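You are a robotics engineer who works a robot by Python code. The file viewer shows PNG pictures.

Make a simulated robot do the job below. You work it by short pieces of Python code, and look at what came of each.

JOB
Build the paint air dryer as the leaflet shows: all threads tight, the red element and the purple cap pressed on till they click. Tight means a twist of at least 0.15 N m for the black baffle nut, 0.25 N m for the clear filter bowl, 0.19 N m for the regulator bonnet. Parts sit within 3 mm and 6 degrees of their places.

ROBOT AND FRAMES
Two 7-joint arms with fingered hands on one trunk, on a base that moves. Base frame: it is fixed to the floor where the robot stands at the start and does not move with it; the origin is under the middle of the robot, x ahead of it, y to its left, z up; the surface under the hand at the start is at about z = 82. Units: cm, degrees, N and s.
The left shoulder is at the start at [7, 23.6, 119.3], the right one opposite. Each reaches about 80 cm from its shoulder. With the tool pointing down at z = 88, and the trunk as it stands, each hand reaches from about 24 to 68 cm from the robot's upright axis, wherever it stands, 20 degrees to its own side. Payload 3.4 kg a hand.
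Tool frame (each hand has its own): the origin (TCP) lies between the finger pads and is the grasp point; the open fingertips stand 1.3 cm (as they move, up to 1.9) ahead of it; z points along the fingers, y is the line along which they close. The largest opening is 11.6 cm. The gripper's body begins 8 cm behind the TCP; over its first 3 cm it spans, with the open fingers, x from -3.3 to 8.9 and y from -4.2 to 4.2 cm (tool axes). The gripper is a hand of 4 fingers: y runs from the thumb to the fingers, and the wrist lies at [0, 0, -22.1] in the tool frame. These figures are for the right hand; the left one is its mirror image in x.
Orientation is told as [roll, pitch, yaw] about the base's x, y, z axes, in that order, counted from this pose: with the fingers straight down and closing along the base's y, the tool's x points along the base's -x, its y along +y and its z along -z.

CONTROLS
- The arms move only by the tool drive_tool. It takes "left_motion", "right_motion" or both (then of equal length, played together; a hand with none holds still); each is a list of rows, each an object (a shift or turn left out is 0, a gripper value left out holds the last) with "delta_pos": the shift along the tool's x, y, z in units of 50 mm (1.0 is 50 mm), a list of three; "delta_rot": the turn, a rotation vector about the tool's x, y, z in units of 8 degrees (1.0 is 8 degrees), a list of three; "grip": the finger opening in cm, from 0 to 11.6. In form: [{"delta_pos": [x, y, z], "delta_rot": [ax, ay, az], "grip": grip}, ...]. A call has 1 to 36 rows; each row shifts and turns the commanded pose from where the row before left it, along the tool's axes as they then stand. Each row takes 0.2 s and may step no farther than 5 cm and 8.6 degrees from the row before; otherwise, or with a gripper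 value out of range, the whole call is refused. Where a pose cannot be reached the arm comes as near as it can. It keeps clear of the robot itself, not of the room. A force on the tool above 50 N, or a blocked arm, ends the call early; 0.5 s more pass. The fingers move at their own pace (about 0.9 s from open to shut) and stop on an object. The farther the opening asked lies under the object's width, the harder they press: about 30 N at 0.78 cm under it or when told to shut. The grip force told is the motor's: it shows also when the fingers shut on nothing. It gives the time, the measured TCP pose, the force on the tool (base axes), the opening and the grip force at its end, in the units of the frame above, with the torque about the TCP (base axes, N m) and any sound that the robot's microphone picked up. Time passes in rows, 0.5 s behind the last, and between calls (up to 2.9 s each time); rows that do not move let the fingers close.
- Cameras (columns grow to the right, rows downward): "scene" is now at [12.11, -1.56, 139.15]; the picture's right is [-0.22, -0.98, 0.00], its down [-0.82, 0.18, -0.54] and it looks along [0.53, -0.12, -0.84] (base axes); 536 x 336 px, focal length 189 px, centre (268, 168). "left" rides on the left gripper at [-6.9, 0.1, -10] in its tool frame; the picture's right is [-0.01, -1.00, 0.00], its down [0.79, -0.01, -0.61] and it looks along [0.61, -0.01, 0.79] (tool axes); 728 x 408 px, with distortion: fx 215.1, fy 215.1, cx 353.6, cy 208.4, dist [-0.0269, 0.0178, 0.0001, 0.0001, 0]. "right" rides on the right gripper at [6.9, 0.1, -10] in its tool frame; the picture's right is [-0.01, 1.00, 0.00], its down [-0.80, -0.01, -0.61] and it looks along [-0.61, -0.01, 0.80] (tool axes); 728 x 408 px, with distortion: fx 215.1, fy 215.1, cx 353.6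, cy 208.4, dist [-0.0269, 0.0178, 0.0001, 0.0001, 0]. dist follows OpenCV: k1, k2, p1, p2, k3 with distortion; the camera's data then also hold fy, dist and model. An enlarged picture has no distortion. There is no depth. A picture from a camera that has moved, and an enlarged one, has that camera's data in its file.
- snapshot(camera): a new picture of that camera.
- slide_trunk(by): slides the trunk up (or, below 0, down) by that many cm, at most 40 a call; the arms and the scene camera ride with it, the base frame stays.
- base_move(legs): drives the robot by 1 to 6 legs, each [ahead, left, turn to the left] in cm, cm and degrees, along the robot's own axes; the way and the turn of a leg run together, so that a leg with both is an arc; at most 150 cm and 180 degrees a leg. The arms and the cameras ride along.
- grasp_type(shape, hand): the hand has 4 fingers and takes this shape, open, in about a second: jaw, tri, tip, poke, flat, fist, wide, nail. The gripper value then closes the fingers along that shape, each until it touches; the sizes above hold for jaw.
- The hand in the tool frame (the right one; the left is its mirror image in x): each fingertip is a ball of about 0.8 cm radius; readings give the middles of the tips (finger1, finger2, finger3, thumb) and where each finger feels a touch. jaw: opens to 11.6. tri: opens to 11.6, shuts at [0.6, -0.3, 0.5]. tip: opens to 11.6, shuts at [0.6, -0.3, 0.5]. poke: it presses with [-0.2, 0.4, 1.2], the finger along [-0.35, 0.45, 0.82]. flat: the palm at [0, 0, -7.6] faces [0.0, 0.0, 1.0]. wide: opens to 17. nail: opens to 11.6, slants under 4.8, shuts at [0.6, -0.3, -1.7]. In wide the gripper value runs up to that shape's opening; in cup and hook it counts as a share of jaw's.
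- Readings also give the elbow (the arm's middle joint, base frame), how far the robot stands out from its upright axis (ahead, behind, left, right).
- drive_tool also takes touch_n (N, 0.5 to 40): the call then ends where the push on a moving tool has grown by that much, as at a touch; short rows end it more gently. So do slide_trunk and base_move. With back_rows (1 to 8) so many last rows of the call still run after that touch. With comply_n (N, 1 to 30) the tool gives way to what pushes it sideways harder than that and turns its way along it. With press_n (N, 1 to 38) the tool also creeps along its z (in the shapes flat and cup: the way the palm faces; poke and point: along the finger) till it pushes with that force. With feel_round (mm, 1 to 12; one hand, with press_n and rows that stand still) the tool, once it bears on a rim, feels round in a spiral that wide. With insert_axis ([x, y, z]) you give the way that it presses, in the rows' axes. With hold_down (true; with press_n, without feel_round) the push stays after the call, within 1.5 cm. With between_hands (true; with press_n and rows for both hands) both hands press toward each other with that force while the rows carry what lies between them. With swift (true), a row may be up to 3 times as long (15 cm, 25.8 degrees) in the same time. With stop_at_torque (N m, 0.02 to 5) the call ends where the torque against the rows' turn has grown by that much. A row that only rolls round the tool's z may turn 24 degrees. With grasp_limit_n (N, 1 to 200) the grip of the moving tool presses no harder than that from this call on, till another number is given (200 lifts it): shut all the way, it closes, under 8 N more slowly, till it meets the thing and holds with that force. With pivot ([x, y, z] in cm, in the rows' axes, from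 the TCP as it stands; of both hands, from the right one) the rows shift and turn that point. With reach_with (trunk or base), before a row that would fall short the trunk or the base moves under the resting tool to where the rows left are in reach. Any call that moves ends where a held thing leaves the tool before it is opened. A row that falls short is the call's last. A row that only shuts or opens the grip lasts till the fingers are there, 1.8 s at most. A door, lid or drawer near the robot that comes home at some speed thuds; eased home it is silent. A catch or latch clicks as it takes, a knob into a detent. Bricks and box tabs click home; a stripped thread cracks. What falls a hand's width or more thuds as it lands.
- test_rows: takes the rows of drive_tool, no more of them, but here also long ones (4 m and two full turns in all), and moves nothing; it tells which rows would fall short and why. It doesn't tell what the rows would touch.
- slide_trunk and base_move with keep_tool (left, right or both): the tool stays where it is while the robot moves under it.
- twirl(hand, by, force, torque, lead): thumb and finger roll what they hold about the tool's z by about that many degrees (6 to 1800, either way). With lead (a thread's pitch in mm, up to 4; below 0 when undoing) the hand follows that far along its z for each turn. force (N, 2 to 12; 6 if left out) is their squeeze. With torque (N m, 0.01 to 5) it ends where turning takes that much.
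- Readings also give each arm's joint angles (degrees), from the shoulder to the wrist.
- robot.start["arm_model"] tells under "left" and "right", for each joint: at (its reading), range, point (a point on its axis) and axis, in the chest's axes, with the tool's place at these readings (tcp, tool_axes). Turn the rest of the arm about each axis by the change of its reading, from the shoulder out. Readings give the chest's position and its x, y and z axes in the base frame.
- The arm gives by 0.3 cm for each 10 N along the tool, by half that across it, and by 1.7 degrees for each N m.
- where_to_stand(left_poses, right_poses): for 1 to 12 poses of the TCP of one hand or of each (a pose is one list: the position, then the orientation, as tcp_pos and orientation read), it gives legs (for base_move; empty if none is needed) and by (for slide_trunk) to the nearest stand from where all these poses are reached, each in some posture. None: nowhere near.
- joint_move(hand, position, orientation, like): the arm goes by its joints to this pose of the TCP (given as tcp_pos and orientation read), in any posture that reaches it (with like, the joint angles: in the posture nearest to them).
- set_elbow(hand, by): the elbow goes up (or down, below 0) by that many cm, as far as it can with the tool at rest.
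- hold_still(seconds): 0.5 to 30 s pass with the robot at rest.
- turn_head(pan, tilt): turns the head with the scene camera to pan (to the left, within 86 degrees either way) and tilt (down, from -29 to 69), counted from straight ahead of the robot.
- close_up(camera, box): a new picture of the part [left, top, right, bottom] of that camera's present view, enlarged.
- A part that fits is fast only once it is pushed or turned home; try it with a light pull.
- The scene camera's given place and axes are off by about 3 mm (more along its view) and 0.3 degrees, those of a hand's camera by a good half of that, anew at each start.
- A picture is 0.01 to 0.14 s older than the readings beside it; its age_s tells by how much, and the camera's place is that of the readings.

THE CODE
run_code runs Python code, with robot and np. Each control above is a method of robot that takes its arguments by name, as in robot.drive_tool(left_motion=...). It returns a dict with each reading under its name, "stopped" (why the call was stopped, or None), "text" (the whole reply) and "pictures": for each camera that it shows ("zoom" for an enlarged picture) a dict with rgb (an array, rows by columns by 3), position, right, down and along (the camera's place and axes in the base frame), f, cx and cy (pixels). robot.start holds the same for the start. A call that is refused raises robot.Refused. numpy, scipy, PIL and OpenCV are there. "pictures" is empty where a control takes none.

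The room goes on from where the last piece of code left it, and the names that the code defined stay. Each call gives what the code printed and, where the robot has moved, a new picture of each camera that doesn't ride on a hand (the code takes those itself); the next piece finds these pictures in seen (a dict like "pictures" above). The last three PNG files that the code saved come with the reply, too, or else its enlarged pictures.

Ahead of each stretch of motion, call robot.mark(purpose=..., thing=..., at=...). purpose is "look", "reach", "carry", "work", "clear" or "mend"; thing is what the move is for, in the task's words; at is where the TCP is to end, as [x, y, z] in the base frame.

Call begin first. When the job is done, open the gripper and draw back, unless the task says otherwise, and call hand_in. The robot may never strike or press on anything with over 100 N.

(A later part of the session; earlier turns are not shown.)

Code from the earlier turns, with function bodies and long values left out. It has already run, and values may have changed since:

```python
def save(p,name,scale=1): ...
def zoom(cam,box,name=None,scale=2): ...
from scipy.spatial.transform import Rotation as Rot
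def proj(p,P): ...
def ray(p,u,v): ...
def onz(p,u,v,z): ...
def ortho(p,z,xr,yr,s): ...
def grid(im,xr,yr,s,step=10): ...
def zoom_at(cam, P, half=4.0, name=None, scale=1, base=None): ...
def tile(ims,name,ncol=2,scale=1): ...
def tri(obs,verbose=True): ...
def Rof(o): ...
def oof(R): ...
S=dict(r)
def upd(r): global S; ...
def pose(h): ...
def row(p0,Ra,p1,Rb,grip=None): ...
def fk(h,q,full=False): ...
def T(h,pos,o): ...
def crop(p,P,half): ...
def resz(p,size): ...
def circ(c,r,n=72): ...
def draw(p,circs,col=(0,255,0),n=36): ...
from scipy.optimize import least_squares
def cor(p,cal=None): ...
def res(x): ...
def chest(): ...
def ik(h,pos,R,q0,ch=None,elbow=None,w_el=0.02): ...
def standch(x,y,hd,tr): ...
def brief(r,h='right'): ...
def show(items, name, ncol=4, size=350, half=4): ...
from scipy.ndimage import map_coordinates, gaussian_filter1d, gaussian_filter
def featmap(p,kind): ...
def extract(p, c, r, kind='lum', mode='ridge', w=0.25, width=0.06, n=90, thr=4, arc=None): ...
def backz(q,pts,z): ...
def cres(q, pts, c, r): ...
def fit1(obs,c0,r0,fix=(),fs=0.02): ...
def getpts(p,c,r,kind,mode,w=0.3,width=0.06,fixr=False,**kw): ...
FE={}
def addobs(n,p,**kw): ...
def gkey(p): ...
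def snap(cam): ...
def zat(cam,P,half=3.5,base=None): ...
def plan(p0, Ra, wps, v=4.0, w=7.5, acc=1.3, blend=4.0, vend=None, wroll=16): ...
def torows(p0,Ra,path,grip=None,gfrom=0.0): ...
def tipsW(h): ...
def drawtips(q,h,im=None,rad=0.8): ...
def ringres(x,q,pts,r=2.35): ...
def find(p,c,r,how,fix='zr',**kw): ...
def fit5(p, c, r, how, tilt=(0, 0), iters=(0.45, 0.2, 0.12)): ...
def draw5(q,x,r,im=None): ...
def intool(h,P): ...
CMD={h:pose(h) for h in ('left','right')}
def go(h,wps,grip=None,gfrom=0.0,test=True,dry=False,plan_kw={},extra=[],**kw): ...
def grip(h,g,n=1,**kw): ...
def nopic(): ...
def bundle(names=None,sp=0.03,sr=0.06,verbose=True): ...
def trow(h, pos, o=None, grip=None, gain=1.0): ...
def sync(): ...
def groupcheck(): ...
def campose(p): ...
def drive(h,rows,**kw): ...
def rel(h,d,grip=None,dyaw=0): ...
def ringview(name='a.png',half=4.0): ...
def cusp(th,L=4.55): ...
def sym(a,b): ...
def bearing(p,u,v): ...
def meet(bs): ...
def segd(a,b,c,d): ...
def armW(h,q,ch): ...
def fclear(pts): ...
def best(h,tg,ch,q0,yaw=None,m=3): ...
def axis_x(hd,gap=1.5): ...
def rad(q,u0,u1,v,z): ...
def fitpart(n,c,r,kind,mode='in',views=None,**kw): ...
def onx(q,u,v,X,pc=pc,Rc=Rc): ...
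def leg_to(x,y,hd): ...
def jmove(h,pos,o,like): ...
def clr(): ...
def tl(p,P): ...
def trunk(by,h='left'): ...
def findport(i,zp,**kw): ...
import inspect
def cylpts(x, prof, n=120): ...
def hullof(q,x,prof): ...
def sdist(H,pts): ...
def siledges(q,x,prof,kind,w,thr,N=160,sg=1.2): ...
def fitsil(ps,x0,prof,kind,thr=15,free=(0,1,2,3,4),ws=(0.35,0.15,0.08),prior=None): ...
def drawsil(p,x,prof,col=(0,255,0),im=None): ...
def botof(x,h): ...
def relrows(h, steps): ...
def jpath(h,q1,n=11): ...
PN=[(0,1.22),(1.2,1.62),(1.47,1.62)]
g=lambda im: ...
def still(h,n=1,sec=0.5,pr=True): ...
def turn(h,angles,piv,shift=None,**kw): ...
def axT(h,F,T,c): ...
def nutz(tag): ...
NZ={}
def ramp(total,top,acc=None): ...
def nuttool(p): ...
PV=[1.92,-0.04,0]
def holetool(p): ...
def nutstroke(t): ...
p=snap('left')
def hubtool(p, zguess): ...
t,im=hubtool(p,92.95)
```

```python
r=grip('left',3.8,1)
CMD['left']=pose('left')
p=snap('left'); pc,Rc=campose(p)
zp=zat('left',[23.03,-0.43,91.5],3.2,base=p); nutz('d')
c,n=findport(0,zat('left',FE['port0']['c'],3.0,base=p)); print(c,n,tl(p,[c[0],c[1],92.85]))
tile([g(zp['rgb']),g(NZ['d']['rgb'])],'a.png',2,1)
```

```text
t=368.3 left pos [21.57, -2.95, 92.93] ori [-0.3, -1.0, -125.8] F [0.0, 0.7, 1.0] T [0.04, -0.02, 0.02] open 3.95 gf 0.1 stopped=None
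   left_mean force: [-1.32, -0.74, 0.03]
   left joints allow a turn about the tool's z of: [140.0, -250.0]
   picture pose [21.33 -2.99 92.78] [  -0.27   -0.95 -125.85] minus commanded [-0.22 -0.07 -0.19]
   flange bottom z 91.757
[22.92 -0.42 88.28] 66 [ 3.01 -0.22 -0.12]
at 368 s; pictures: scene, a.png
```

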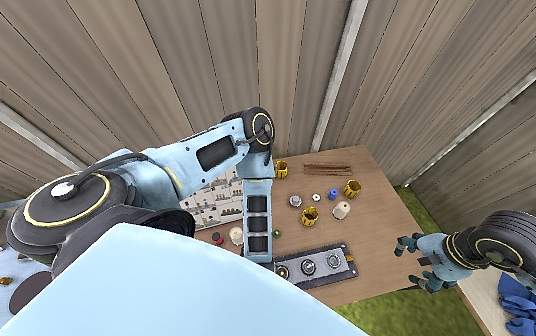

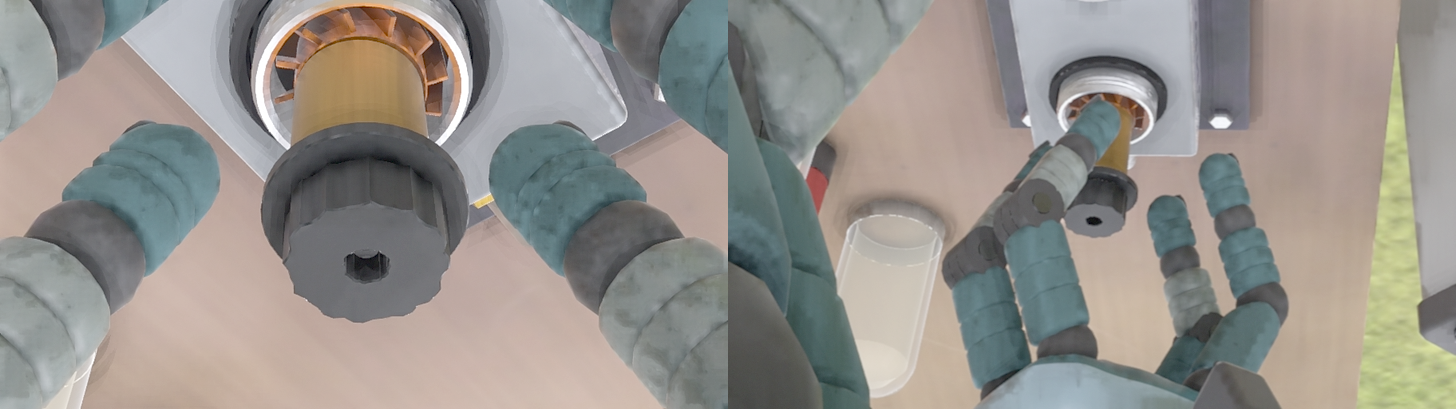

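```python
robot.mark(purpose='mend',thing='black baffle nut',at=[22.0,-2.0,92.9])
p0,R0=CMD['left']; d=R0@np.array([1.11,-0.18,0]); d[2]=0.03
r=go('left',[(p0+d,-125.8)])
p=snap('left'); pc,Rc=campose(p)
c,n=findport(0,zat('left',FE['port0']['c'],3.0,base=p)); print(c,n)
zn=zat('left',pc+Rc@[1.9,0,0.5],2.6,base=p); PN2=[(0,1.19),(1.2,1.6),(1.45,1.6)]
x,n,m=fitsil(zn,[c[0],c[1],92.85],PN2,'dark',free=(2,),thr=8); print(x,n,m,tl(zn,x[:3]))
x0=pc+Rc@[1.8,-0.08,-0.06]
tile([drawsil(zn,x,PN2,im=g(zn['rgb'])),drawsil(zn,x0,PN+[(0,0.33)],im=g(zn['rgb']))],'a.png',2,1)
```

```text
t=372.7 left pos [22.22, -1.63, 92.93] ori [-0.7, -1.2, 108.9] F [0.6, 4.0, 0.4] T [0.0, -0.02, 0.09] open 3.97 gf 0.1 stopped=None
   left_touch: [-, -, -, [-1.53, -2.37, 0.46]]
   left joints allow a turn about the tool's z of: [20.0, -360.0]
   measured-commanded [ 0.15  0.31 -0.03]
   picture pose [22.11 -1.63 92.94] [   0.06    0.66 -125.42] minus commanded [ 0.03  0.31 -0.02]
[23.13 -0.45 88.28] 46
[23.13 -0.45 92.95  0.    0.  ] 53 75 [-0.79 -1.35  0.03]
at 373 s; pictures: scene, a.png
```

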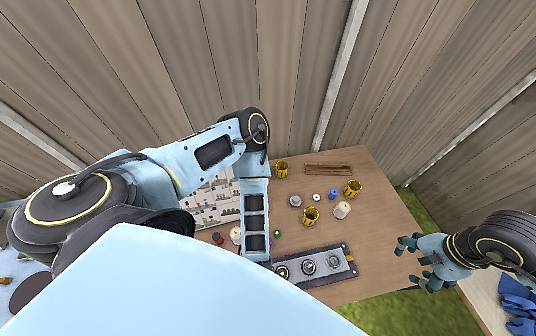

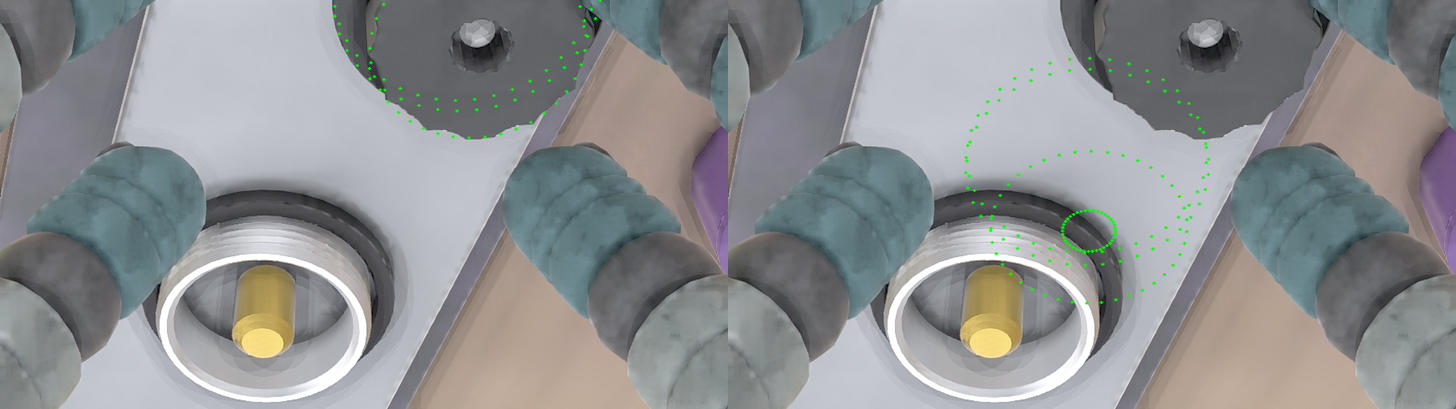

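```python
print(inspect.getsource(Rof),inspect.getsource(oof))
R0=np.diag([-1.,1,-1]); R0.setflags(write=False)
def Rof(o,_B=np.diag([-1.,1,-1])): return Rot.from_euler('xyz',o,degrees=True).as_matrix()@_B
def oof(R,_B=np.diag([-1.,1,-1])): return Rot.from_matrix(R@_B.T).as_euler('xyz',degrees=True)
print(pose('left'), oof(campose(snap('left'))[1]), oof(CMD['left'][1]), CMD['left'][0])
print(pose('right'),CMD['right'])
nopic()
```

```text
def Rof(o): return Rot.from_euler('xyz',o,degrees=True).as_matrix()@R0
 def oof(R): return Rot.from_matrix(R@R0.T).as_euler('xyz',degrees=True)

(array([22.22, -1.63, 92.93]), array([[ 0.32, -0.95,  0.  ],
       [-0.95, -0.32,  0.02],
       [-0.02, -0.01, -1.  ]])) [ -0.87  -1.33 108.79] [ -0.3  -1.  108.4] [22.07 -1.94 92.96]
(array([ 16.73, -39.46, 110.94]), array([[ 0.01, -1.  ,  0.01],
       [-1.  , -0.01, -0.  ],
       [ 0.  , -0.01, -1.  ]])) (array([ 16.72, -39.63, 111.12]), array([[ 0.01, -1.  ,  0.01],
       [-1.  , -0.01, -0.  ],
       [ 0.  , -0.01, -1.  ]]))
at 373 s; pictures: n.png
```

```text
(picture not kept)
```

```python
r=go('left',[([23.05,-1.05,92.96],108.8),([22.45,1.36,92.92],108.8)],plan_kw=dict(v=1.0,blend=0.4),touch_n=6)
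p=snap('left')
def hubtool(p,zguess):
    c,n=findport(0,zat('left',FE['port0']['c'],3.0,base=p))
    pc,Rc=campose(p); zn=zat('left',pc+Rc@[1.9,0,0.5],2.6,base=p)
    x,n2,m=fitsil(zn,[c[0],c[1],zguess],PN2,'dark',free=(2,),thr=8)
    x2,n3,m3=fitsil(zn,x,PN2,'dark',free=(0,1,2),thr=8,ws=(0.12,0.08))
    print('axis',c,n,'top',x[:3],n2,m,'tool',tl(zn,x[:3]),'free fit',tl(zn,x2[:3])); return tl(zn,x[:3]),drawsil(zn,x,PN2,im=g(zn['rgb']))
t,im=hubtool(p,92.9); nutz('e')
tile([im,g(NZ['e']['rgb'])],'a.png',2,1)
```

```text
t=374.8 left pos [22.65, 1.64, 92.76] ori [-0.1, -0.1, 109.1] F [-0.1, 0.0, 0.7] T [-0.01, -0.05, 0.02] open 3.76 gf 0.1 stopped=None
   left joints allow a turn about the tool's z of: [10.0, -360.0]
   measured-commanded [ 0.2   0.28 -0.16]
   picture pose [22.47  1.68 92.88] [ -0.24  -0.1  109.16] minus commanded [ 0.02  0.32 -0.04]
axis [23.1  -0.35 88.28] 57 top [23.1  -0.35 92.94] 113 158 tool [ 2.12  0.07 -0.07] free fit [ 2.08  0.07 -0.14]
   flange bottom z 91.733
at 375 s; pictures: scene, a.png
```

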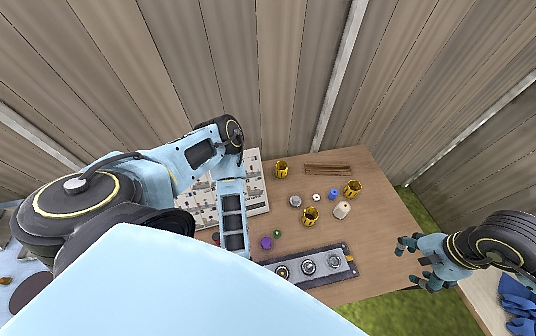

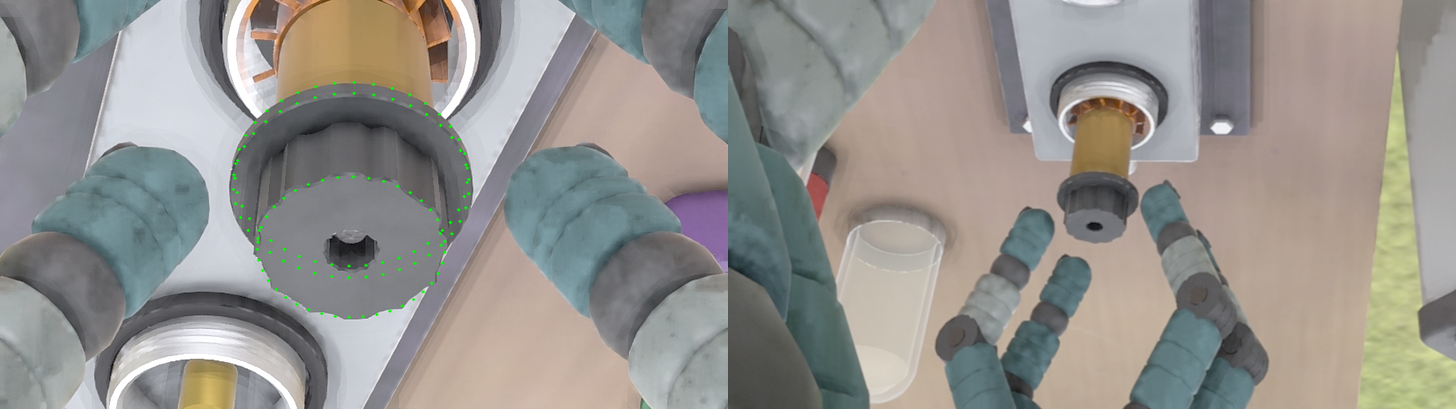

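```python
print(S['robot x, y, heading'],S['chest position'],S['chest axes'],S['left_joint angles'],S['right_tcp_pos'])
z=NZ['e']; print(findport(0,z), z['position'], NZ[120]['position'],findport(0,NZ[120]))
for k in NZ:
    c,n=findport(0,NZ[k]); print(k,c,n,NZ[k]['position'])
nopic()
```

```text
[6.18, 0.99, -43.5] [6.07, 0.87, 141.16] [[0.7233, -0.6905, -0.0018], [0.6905, 0.7233, 0.0006], [0.0009, -0.0017, 1.0]] [69.8, 16.7, -146.8, 131.8, -152.0, 66.3, -156.7] [16.76, -39.55, 111.04]
(array([22.95, -0.36, 88.28]), 60) [ 16.55 -46.3  121.14] [ 16.63 -46.36 121.01] (array([23.12, -0.59, 88.28]), 60)
120 [23.12 -0.59 88.28] 60 [ 16.63 -46.36 121.01]
340 [23.12 -0.6  88.28] 60 [ 16.62 -46.38 121.01]
open [23.12 -0.6  88.28] 59 [ 16.61 -46.37 121.01]
b [23.12 -0.6  88.28] 60 [ 16.58 -46.37 121.01]
c [23.14 -0.48 88.28] 51 [ 16.55 -46.41 121.1 ]
d [22.96 -0.35 88.28] 66 [ 16.51 -46.35 121.13]
e [22.95 -0.36 88.28] 60 [ 16.55 -46.3  121.14]
at 375 s; pictures: n.png
```

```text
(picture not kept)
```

```python
def nutz2(z):
    c,n=findport(0,z); q=cor(z); F=gaussian_filter(featmap(z,'yel'),1.0)
    u,v=proj(q,np.array([c[0],c[1]-1.62,91.75])); u=int(u)
    col=F[int(v)-15:int(v)+15,u-6:u+7].mean(1); gg=-np.gradient(col); j=gg[1:-1].argmax()+1; j=j+0.5*(gg[j-1]-gg[j+1])/(gg[j-1]-2*gg[j]+gg[j+1])
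    d=ray(q,u,int(v)-15+j+0.5); d=d[1] if isinstance(d,tuple) else d; t=(c[1]-1.62-q['position'][1])/d[1]
    return round(q['position'][2]+t*d[2],3)
for k in NZ: print(k,nutz2(NZ[k]))
```

```text
120 91.923
340 91.874
open 91.88
b 91.087
c 91.357
d 91.615
e 91.595
at 375 s; pictures: none, as the robot has not moved
```

```python
robot.mark(purpose='work',thing='black baffle nut',at=[23.03,-2.35,92.9])
sh=CMD['left'][1]@np.array([0.2,0.11,-0.05])
r=turn('left',ramp(-161,17),[1.92,-0.04,0],swift=True,shift=sh)
t,im=hubtool(snap('left'),92.9); tile([im],'a.png',1,1)
```

```text
t=377.6 left pos [23.28, -2.41, 92.96] ori [0.4, 0.1, -89.9] F [-1.2, 0.1, -0.5] T [-0.02, -0.01, -0.01] open 3.77 gf 0.0 stopped=None
   left joints allow a turn about the tool's z of: [180.0, -220.0]
   yaw 109.1 -> -89.9 dz 0.2 pivot at [23.24 -0.49 92.96]
axis [22.98 -0.55 88.28] 64 top [22.98 -0.55 92.95] 106 160 tool [ 2.   -0.09 -0.06] free fit [ 1.93 -0.1  -0.15]
at 378 s; pictures: scene, a.png
```

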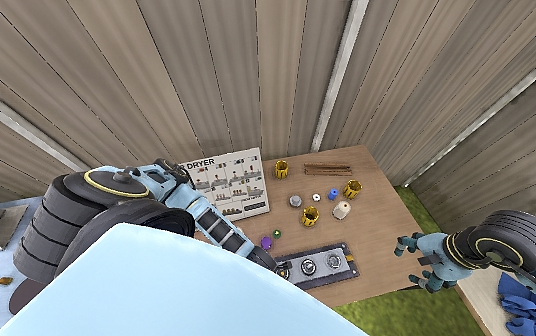

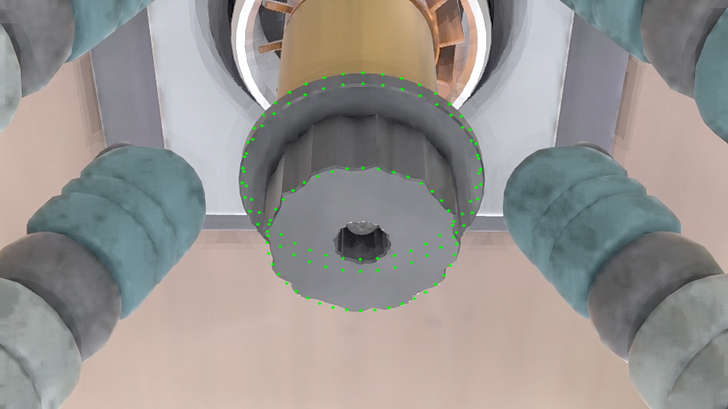

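```python
r=drive('left',[{'delta_pos':[0.05/5,-0.05/5,0]},{'grip':0.4}],grasp_limit_n=18)
def twist(h,piv,n=3):
    F,T=still(h,n,pr=False); p,R=pose(h); c=p+R@np.array(piv,float); a=axT(h,F,T,c)
    print('   mean F',F,'Tz %.3f  about axis %.3f'%(T[2],a)); return F,a
def nutpic():
    p=snap('left'); pc,Rc=campose(p); zn=zat('left',pc+Rc@[1.9,0,0.5],2.6,base=p); return drawsil(zn,pc+Rc@[1.9,-0.04,0],PN2,im=g(zn['rgb']))
i0=nutpic()
r=turn('left',[3]+[5]*7+[3],PV,stop_at_torque=0.2)
twist('left',PV,2)
tile([i0,nutpic()],'a.png',2,1)
```

```text
t=382.8 left pos [23.17, -2.43, 92.87] ori [0.4, 0.1, -90.0] F [0.0, 0.3, 0.7] T [0.0, 0.01, 0.03] open 1.05 gf 18.0 stopped=None
   left_touch: [-, [1.83, 1.26, 0.47], [1.9, -1.35, 0.57], -]
   left joints allow a turn about the tool's z of: [180.0, -220.0]
   measured-commanded [-0.06 -0.07 -0.09]
   picture pose [23.11 -2.35 92.99] [  0.27   0.01 -89.91] minus commanded [-0.12  0.01  0.03]
t=386.4 left pos [21.77, -2.26, 93.03] ori [0.3, 0.1, -130.9] F [-3.2, -3.9, 2.2] T [0.02, -0.02, 0.13] open 1.01 gf 18.3 stopped=None
   left_touch: [-, [2.03, 1.25, 0.54], [1.99, -1.35, 0.41], -]
   left joints allow a turn about the tool's z of: [140.0, -250.0]
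   yaw -90.0 -> -130.9 dz 0.16 pivot at [23.   -0.78 93.03]
   mean F [-3.39 -4.09  2.81] Tz 0.150  about axis 0.150
at 389 s; pictures: scene, a.png
```

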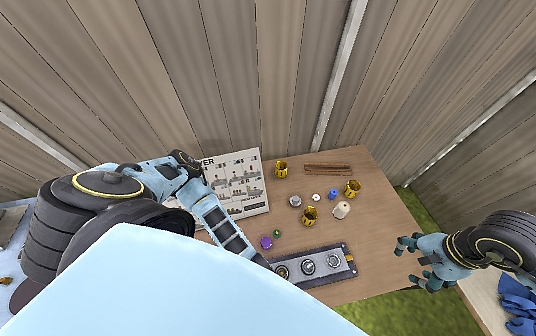

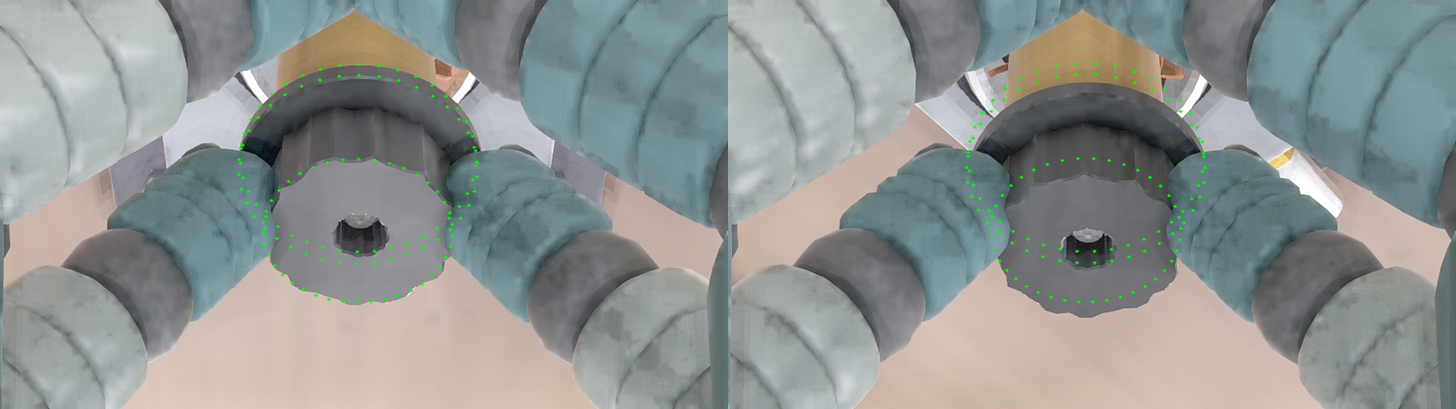

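```python
r=grip('left',3.4,1)
CMD['left']=pose('left')
t,im=hubtool(snap('left'),92.9)
def lobes(p,tt):
    pc,Rc=campose(p); zn=zat('left',pc+Rc@[1.9,0,0.3],1.2,base=p); c=pc+Rc@np.array(tt)+(cor(zn)['position']-zn['position'])*0
    yaw=oof(Rc)[2]; a0=np.degrees(np.arctan2(Rc[1,0],Rc[0,0]))
    pts=extract(zn,c,1.19,'dark','in',0.3,0.02,n=140,thr=8,arc=(a0-62,a0+62)); B=backz(cor(zn),pts,c[2]); v=B[:,:2]-c[:2]
    th=np.arctan2(v[:,1],v[:,0]); rr=np.linalg.norm(v,axis=1)
    A=np.stack([np.ones_like(th),np.cos(th),np.sin(th),np.cos(12*th),np.sin(12*th)],1); s=least_squares(lambda x:A@x-rr,[1.19,0,0,0,0],loss='cauchy',f_scale=0.02).x
    ph=np.degrees(np.arctan2(s[4],s[3]))/12; print('   lobe phase %.1f amp %.3f r %.2f off'%(ph%30,np.hypot(s[3],s[4]),s[0]),np.round(s[1:3],2),len(pts)); return ph
lobes(snap('left'),t)
tile([im],'a.png',1,1)
```

```text
t=393.0 left pos [21.75, -2.17, 92.96] ori [0.3, 0.1, -131.0] F [-0.2, 0.5, -0.3] T [0.06, 0.01, -0.01] open 3.41 gf 0.1 stopped=None
   left_mean force: [-0.63, -0.24, 0.18]
   left joints allow a turn about the tool's z of: [140.0, -250.0]
   picture pose [21.65 -2.02 92.87] [   0.23   -0.05 -130.92] minus commanded [-0.12  0.24 -0.16]
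axis [22.99 -0.28 88.28] 64 top [22.99 -0.28 92.93] 109 160 tool [ 2.19 -0.13 -0.06] free fit [ 2.18 -0.14 -0.07]
   lobe phase 22.6 amp 0.032 r 1.19 off [-0.03 -0.02] 140
at 393 s; pictures: scene, a.png
```

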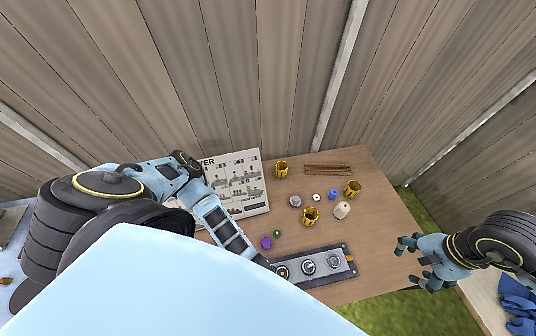

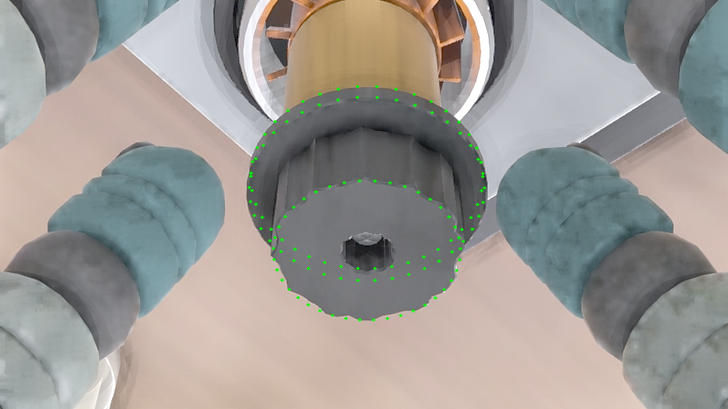

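```python
r=drive('left',[{'delta_pos':[0.34/5,-0.08/5,0]},{'grip':0.2}],grasp_limit_n=30)
i0=nutpic(); F0,a0=twist('left',PV,2)
r=turn('left',[2]+[3]*8,[1.87,-0.04,0],stop_at_torque=0.22)
twist('left',PV,3)
p=snap('left'); lobes(p,[1.9,-0.04,-0.03])
tile([i0,nutpic()],'a.png',2,1)
```

```text
t=398.3 left pos [22.16, -1.61, 92.93] ori [0.3, 0.2, -130.9] F [2.0, 2.9, 0.4] T [0.01, -0.01, 0.01] open 0.61 gf 29.8 stopped=None
   left_touch: [-, [1.7, 1.33, 0.41], [1.79, -1.2, 0.46], -]
   left joints allow a turn about the tool's z of: [140.0, -250.0]
   measured-commanded [ 0.25  0.25 -0.03]
   picture pose [22.06 -1.47 92.94] [   0.11    0.1  -130.84] minus commanded [ 0.15  0.39 -0.02]
   mean F [1.69 2.67 0.95] Tz 0.040  about axis 0.032
t=402.3 left pos [22.16, -1.31, 93.08] ori [0.1, 0.5, -138.2] F [2.2, 3.2, 1.6] T [0.03, -0.05, 0.19] open 0.61 gf 29.6 stopped=stopped in row 4 (left hand): the torque grew by the amount asked; the commanded pose is now the measured one
   left_touch: [-, [1.72, 1.26, 0.49], [1.77, -1.22, 0.49], -]
   left joints allow a turn about the tool's z of: [130.0, -260.0]
   stopped in row 4 (left hand): the torque grew by the amount asked; the commanded pose is now the measured one
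   yaw -130.9 -> -138.2 dz 0.15 pivot at [23.53 -0.03 93.1 ]
   mean F [1.47 2.64 0.87] Tz 0.200  about axis 0.182
   lobe phase 0.0 amp 0.000 r 1.19 off [0. 0.] 0
at 406 s; pictures: scene, a.png
```

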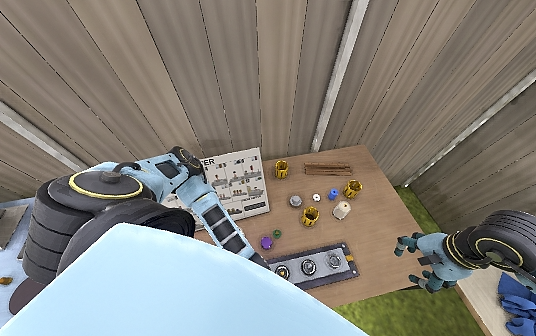

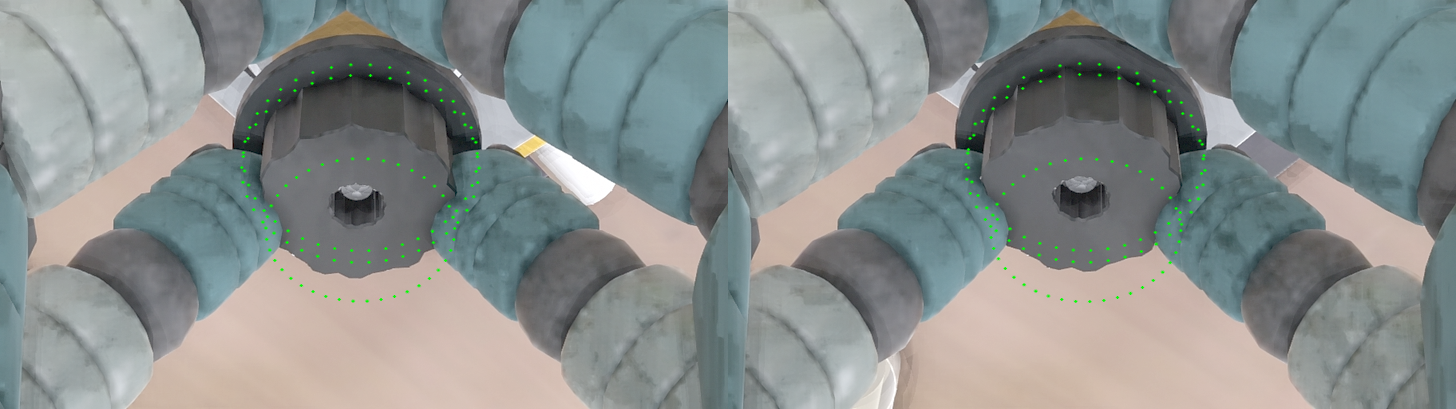

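```python
r=turn('left',[1,1],[1.42,0,0])
twist('left',[1.42,0,0],4)
```

```text
t=408.6 left pos [22.19, -1.08, 93.03] ori [0.0, 0.5, -140.0] F [2.9, 4.4, 2.2] T [0.06, 0.01, 0.17] open 0.61 gf 30.1 stopped=None
   left_touch: [-, [1.74, 1.34, 0.4], [1.71, -1.2, 0.49], -]
   left joints allow a turn about the tool's z of: [130.0, -260.0]
   yaw -138.3 -> -140.0 dz -0.05 pivot at [23.28 -0.17 93.04]
   mean F [6.76 6.6  1.92] Tz -0.003  about axis -0.013
at 411 s; pictures: scene
```

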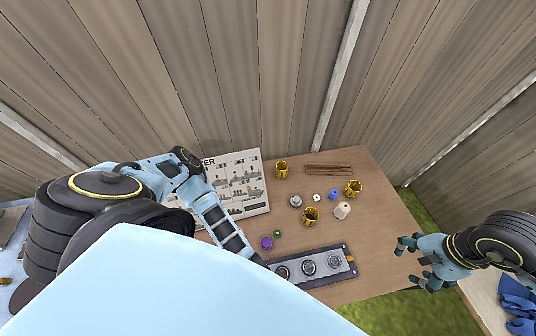

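```python
i0=nutpic(); print([l for l in S['text'].split('\n') if l.startswith('left') or 'sound' in l or 'hear' in l])
# log every sound from now on
SOUNDS=[]
_upd=upd
def upd(r):
    for l in r['text'].split('\n'):
        if any(w in l.lower() for w in ('sound','heard','click','crack','thud','microphone')): SOUNDS.append((r['clock'],l)); print('   SOUND:',l)
    return _upd(r)
r=grip('left',3.6,1)
t,im=hubtool(snap('left'),92.9); lobes(snap('left'),t)
tile([i0,im],'a.png',2,1)
```

```text
['left_tcp_pos: [22.22, -1.11, 93.04]', 'left_orientation: [0.2, 0.6, -140.3]', 'left_force: [6.6, 7.3, 2.0]', 'left_mean force: [6.59, 6.73, 1.98]', 'left_wrist_torque: [0.04, -0.04, -0.02]', 'left_opening: 0.59', 'left_gripper_force: 30.2', 'left_shape: jaw', 'left_fingertips: [[-1.94, 0.65, 0.36], [1.88, 1.56, 0.4], [1.92, -1.58, 0.42], [-1.89, -0.23, 0.32]]', 'left_touch: [-, [1.57, 1.2, 0.62], [1.58, -1.07, 0.52], -]', 'left_joint angles: [42.1, 35.7, -117.0, 128.6, -156.1, 81.4, -77.0]', 'left_elbow: [47.74, 13.24, 122.63]']
t=412.4 left pos [22.14, -1.29, 92.96] ori [0.2, 0.6, -140.3] F [-0.2, -0.2, 0.4] T [-0.03, 0.01, 0.01] open 3.67 gf 0.0 stopped=None
   left_mean force: [2.03, 2.6, 0.3]
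   left joints allow a turn about the tool's z of: [130.0, -260.0]
   measured-commanded [-0.05 -0.21 -0.07]
   picture pose [22.01 -1.31 92.99] [  -0.06    0.54 -140.19] minus commanded [-0.18 -0.23 -0.04]
axis [23.05 -0.4  88.28] 48 top [23.05 -0.4  92.92] 93 147 tool [ 1.38 -0.03  0.08] free fit [ 1.25 -0.01 -0.12]
   lobe phase 23.5 amp 0.032 r 1.20 off [ 0.01 -0.01] 140
at 412 s; pictures: scene, a.png
```

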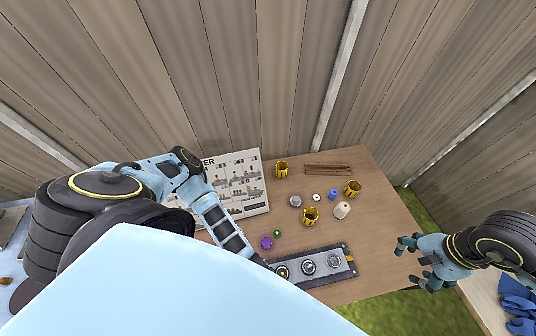

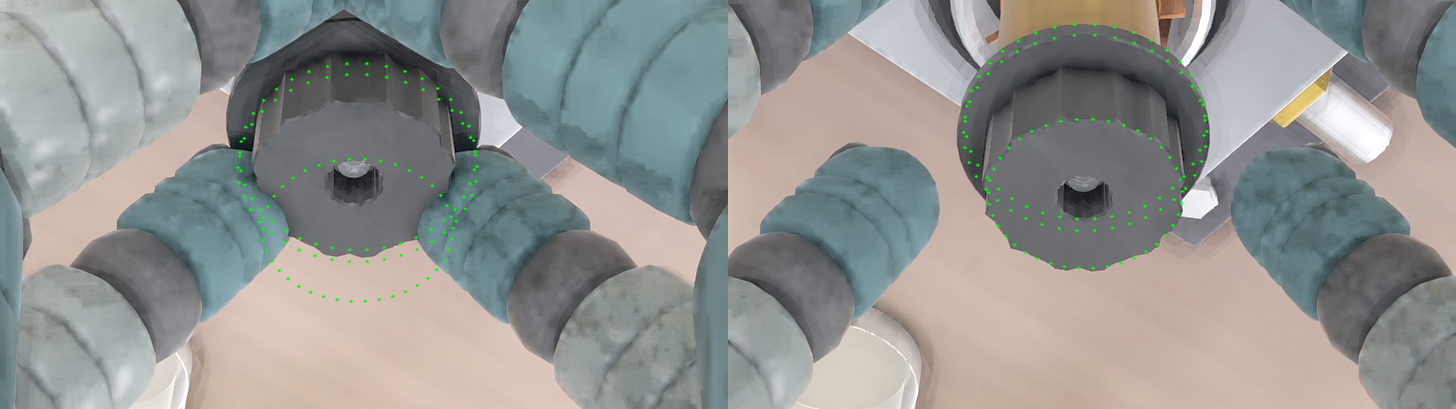

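```python
robot.mark(purpose='reach',thing='red element',at=[39.9,11.4,87.6])
p0=pose('left')[0]; CMD['left']=(np.array([22.17,-1.25,93.0]),CMD['left'][1])
r=go('left',[([22.17,-1.25,95.4],-140),([33,2,95.4],-105),([39.9,11.4,95],-80),([39.9,11.4,91.3],-80)],grip=4.4,gfrom=0.3,plan_kw=dict(v=3.5,blend=1.2))
p=snap('left'); zz=zat('left',[39.89,11.4,87],3.5,base=p)
tile([p,g(zz['rgb'])],'a.png',2,1)
```

```text
t=416.2 left pos [39.99, 11.06, 91.26] ori [-0.2, -0.1, -80.8] F [0.2, -0.1, -1.0] T [-0.01, -0.03, -0.01] open 4.36 gf 0.0 stopped=None
   left joints allow a turn about the tool's z of: [120.0, -230.0]
   measured-commanded [ 0.09 -0.34 -0.04]
   picture pose [39.91 11.15 91.24] [ -0.21  -0.08 -80.75] minus commanded [ 0.01 -0.25 -0.06]
at 416 s; pictures: scene, a.png
```

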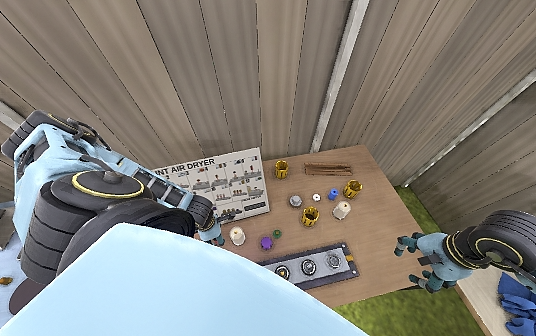

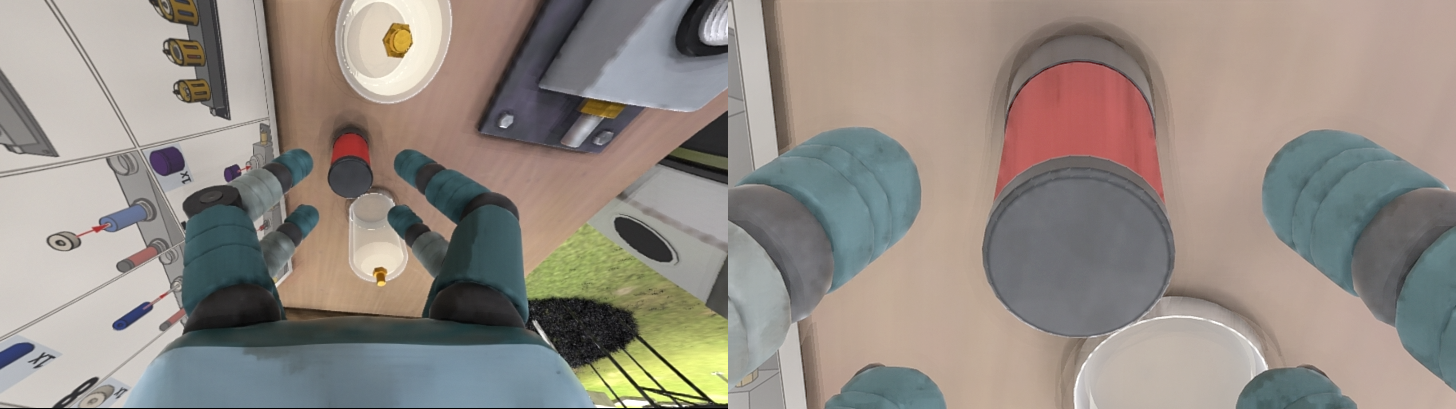

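```python
def notwood(q):
    im=q['rgb'].astype(float); s=im.sum(-1)+30; a=(im[...,0]-im[...,2])/s*500; b=(im[...,0]-im[...,1])/s*500
    return np.minimum(np.maximum(60-a,b-45),60)
for rr in (1.58,1.62):
    PR=[(0,rr-0.1),(0.1,rr),(6.46,rr)]
    x,n,m=fitsil(zz,[39.89,11.4,88.54],PR,notwood,free=(0,1),thr=10); print(rr,x,n,m,tl(zz,x[:3]))
    x2,n,m=fitsil(zz,[39.89,11.4,88.54],PR,notwood,free=(0,1,2),thr=10); print('  ',x2,n,m,tl(zz,x2[:3]))
tile([drawsil(zz,x,PR,im=g(zz['rgb'])),np.repeat(np.clip(notwood(zz)*2+120,0,255).astype(np.uint8)[...,None],3,2)],'a.png',2,1)
```

```text
1.58 [40.   11.58 88.54  0.    0.  ] 88 155 [0.42 0.17 2.7 ]
   [39.98 11.73 88.34  0.    0.  ] 112 133 [0.56 0.17 2.9 ]
1.62 [40.05 11.55 88.54  0.    0.  ] 75 109 [0.38 0.21 2.7 ]
   [39.95 11.94 87.98  0.    0.  ] 116 128 [0.78 0.17 3.26]
at 416 s; pictures: a.png
```

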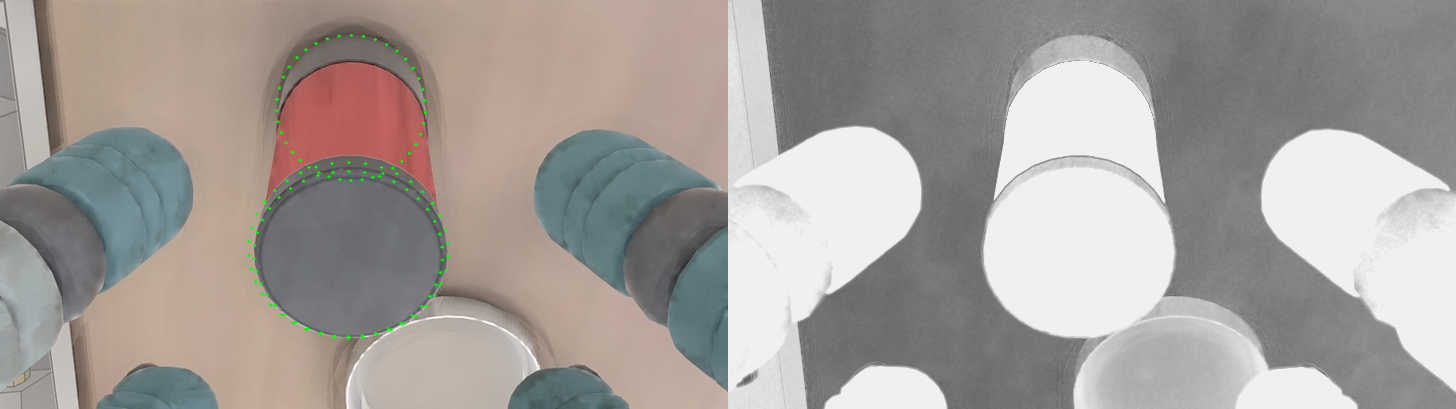

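```python
PR=[(0,1.47),(0.1,1.56),(6.46,1.56)]
x,n,m=fitsil(zz,[39.89,11.4,88.54],PR,notwood,free=(0,1),thr=10); print(x,n,m,tl(zz,x[:3]))
def aim(h,p,P,tpos,yaw):
    # commanded TCP that brings the point P (as seen in picture p) to tpos in the tool frame, at that yaw
    pc,Rc=campose(p); dy=(oof(CMD[h][1])[2]-oof(Rc)[2]+180)%360-180
    return np.array(P[:3])-Rof([0,0,yaw-dy])@np.array(tpos,float)+(CMD[h][0]-pc)
tg=aim('left',zz,x,[1.92,-0.04,-0.6],-93); print(tg)
r=go('left',[(tg+[0,0,2.3],-93),(tg,-93)],plan_kw=dict(v=1.6,blend=0.8),touch_n=3)
p=snap('left'); pc,Rc=campose(p); zz=zat('left',pc+Rc@[1.9,0,1.5],3.5,base=p)
x,n,m=fitsil(zz,pc+Rc@[1.92,-0.04,-0.6],PR,notwood,free=(0,1),thr=10); print(x,n,m,tl(zz,x[:3]))
tile([p,drawsil(zz,x,PR,im=g(zz['rgb']))],'a.png',2,1)
```

```text
[40.   11.61 88.54  0.    0.  ] 110 136 [0.45 0.17 2.7 ]
[39.9   9.94 88.  ]
t=418.4 left pos [39.92, 9.63, 87.99] ori [0.0, -0.2, -93.4] F [0.4, 0.0, -0.2] T [0.01, -0.01, 0.01] open 4.36 gf 0.0 stopped=None
   left joints allow a turn about the tool's z of: [120.0, -250.0]
   measured-commanded [ 0.02 -0.31 -0.01]
   picture pose [39.77  9.58 87.94] [ -0.12  -0.12 -93.54] minus commanded [-0.13 -0.36 -0.06]
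[39.93 11.58 88.53  0.    0.  ] 116 127 [ 2.01  0.03 -0.6 ]
at 418 s; pictures: scene, a.png
```

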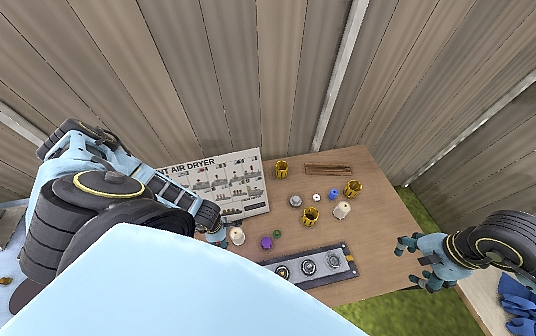

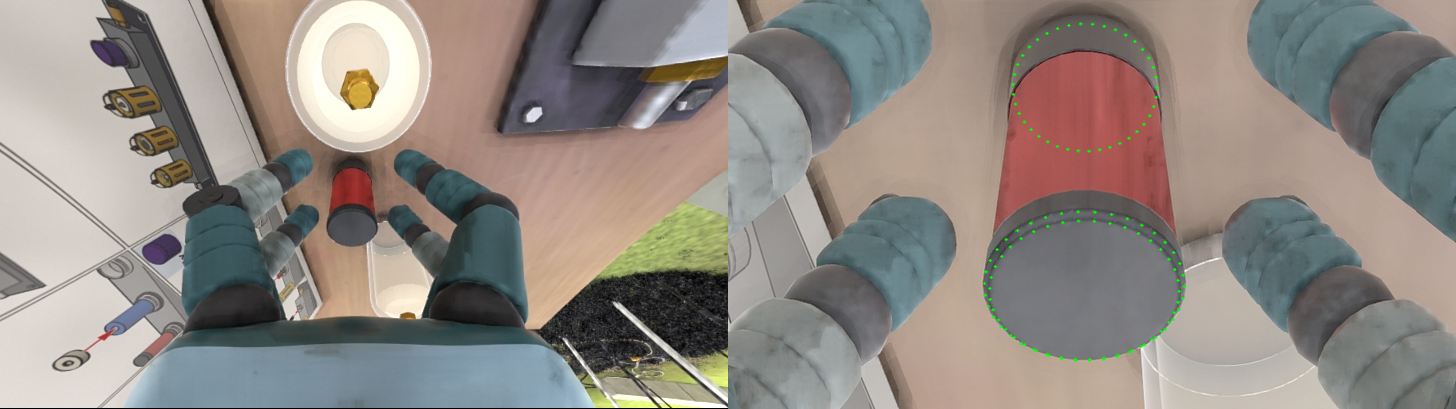

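```python
def fitdims(ps,x0,d0,mk,kind,thr=10,ws=(0.35,0.15,0.08),zt=82.08):
    # stands on the table: fit x, y and the dimensions d; mk(d) gives (height, profile)
    qs=[cor(p) for p in (ps if isinstance(ps,list) else [ps])]; v=np.r_[x0[:2],d0].astype(float)
    def un(v): h,pr=mk(v[2:]); return np.r_[v[:2],zt+h,0,0],pr
    for w in ws:
        obs=[(q,)+siledges(q,*un(v),kind,w,thr) for q in qs]
        f=lambda v:np.concatenate([sdist(hullof(q,*un(v)),pts)/k for q,pts,k in obs if len(pts)])
        s=least_squares(f,v,loss='cauchy',f_scale=max(0.015,w/6)); v=s.x
    return un(v)+(v[2:],int((np.abs(s.fun)<0.03).sum()),len(s.fun))
mk=lambda d:(d[0],[(0,d[1]-0.09),(0.1,d[1]),(d[0],d[1])])
x,PR,d,n,m=fitdims(zz,[39.93,11.45],[6.6,1.55],mk,notwood,thr=6); print(x,d,n,m,tl(zz,x[:3]))
tile([drawsil(zz,x,PR,im=g(zz['rgb']))],'a.png',1,1)
```

```text
[39.92 11.31 88.83  0.    0.  ] [6.75 1.5 ] 142 157 [ 1.74  0.04 -0.9 ]
at 418 s; pictures: a.png
```

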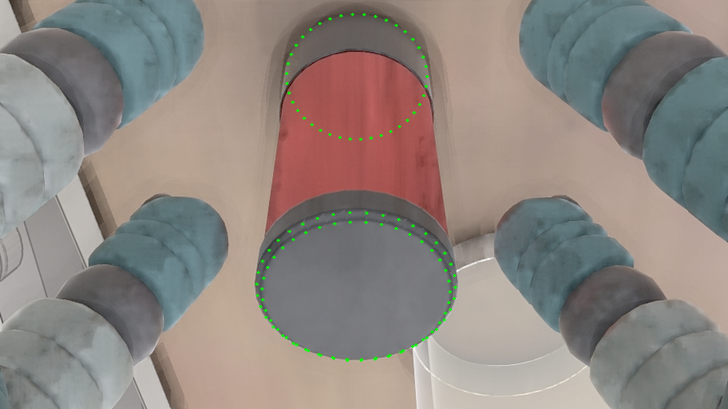

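```python
r=drive('left',[{'delta_pos':[-0.12/5,0.06/5,0]},{'grip':0.4}],grasp_limit_n=14)
print(S['left_fingertips'])
p=snap('left'); pc,Rc=campose(p); zz=zat('left',pc+Rc@[1.9,0,1.5],3.5,base=p); RED0=zz
x,PR_,d,n,m=fitdims(zz,[39.93,11.35],[6.75,1.5],mk,notwood,thr=6); print(x,d,n,m,tl(zz,x[:3]))
tile([p,drawsil(zz,x,PR_,im=g(zz['rgb']))],'a.png',2,1)
```

```text
t=423.7 left pos [39.89, 9.46, 87.98] ori [0.0, -0.2, -93.4] F [-0.3, 0.1, -0.3] T [0.02, 0.0, 0.0] open 1.33 gf 13.8 stopped=None
   left_touch: [-, [1.9, 1.51, 0.55], [1.85, -1.54, 0.41], -]
   left joints allow a turn about the tool's z of: [120.0, -250.0]
   measured-commanded [-0.06 -0.36 -0.02]
   picture pose [39.9   9.6  88.07] [ -0.19  -0.08 -93.43] minus commanded [-0.05 -0.22  0.07]
[[-1.96, 0.32, 0.2], [1.91, 1.98, 0.53], [1.92, -1.99, 0.38], [-1.92, -0.75, 0.21]]
[40.06 13.65 86.66  0.    0.  ] [4.58 1.87] 88 118 [ 4.05 -0.08  1.4 ]
at 425 s; pictures: scene, a.png
```

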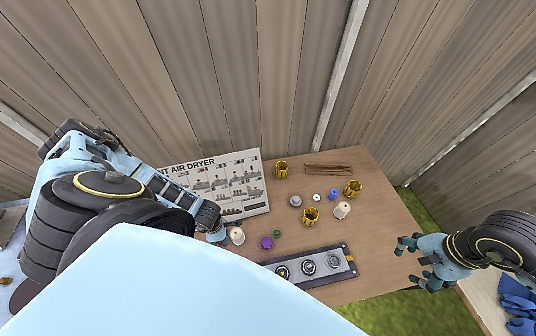

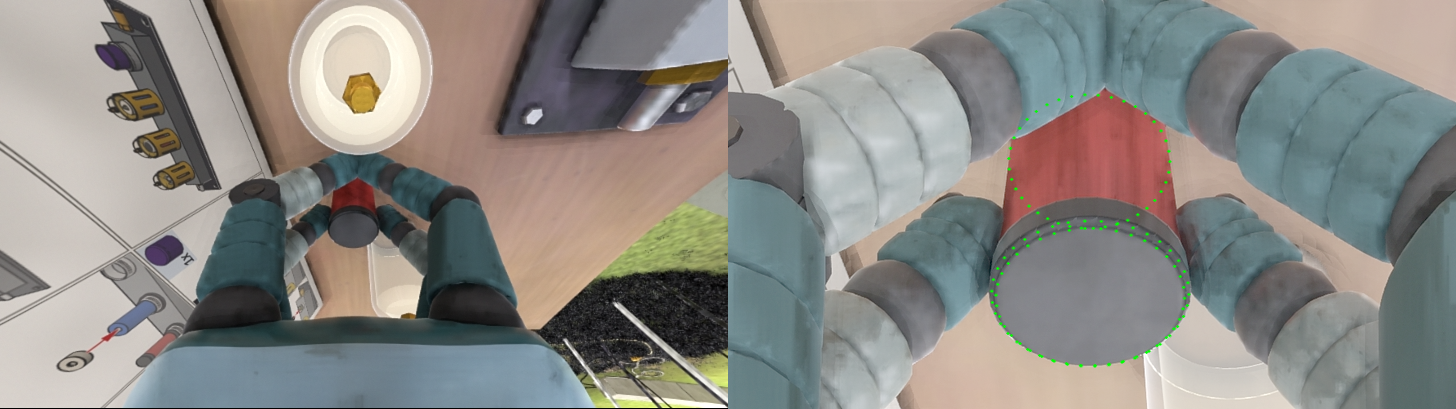

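```python
robot.mark(purpose='carry',thing='red element',at=[23.04,-11.78,93.3])
off=np.array([0.05,0.28,0])
r=go('left',[(CMD['left'][0]+[0,0,8],-93),(np.array([32.5,5,96.2]),-92),(np.array([29,-7,96.2]),-90),(np.array([23.04,-11.78,96.2])+off,-90),(np.array([23.04,-11.78,95.1])+off,-90)],plan_kw=dict(v=3.2,blend=2.0))
p=snap('left'); pc,Rc=campose(p); zz=zat('left',pc+Rc@[1.9,0,1.5],3.5,base=p); zr=zat('right',[23.04,-9.92,91.5],5)
tile([p,g(zz['rgb']),g(zr['rgb'])],'a.png',2,1)
```

```text
t=429.5 left pos [22.78, -11.48, 95.34] ori [0.1, -0.3, -90.8] F [0.6, -0.2, 0.4] T [-0.02, 0.01, -0.01] open 1.32 gf 14.0 stopped=None
   left_touch: [-, [1.98, 1.48, 0.54], [1.79, -1.48, 0.39], -]
   left joints allow a turn about the tool's z of: [180.0, -230.0]
   measured-commanded [-0.31  0.02  0.24]
   picture pose [ 22.66 -11.43  95.17] [ -0.05  -0.4  -90.78] minus commanded [-0.43  0.07  0.07]
at 431 s; pictures: scene, a.png
```

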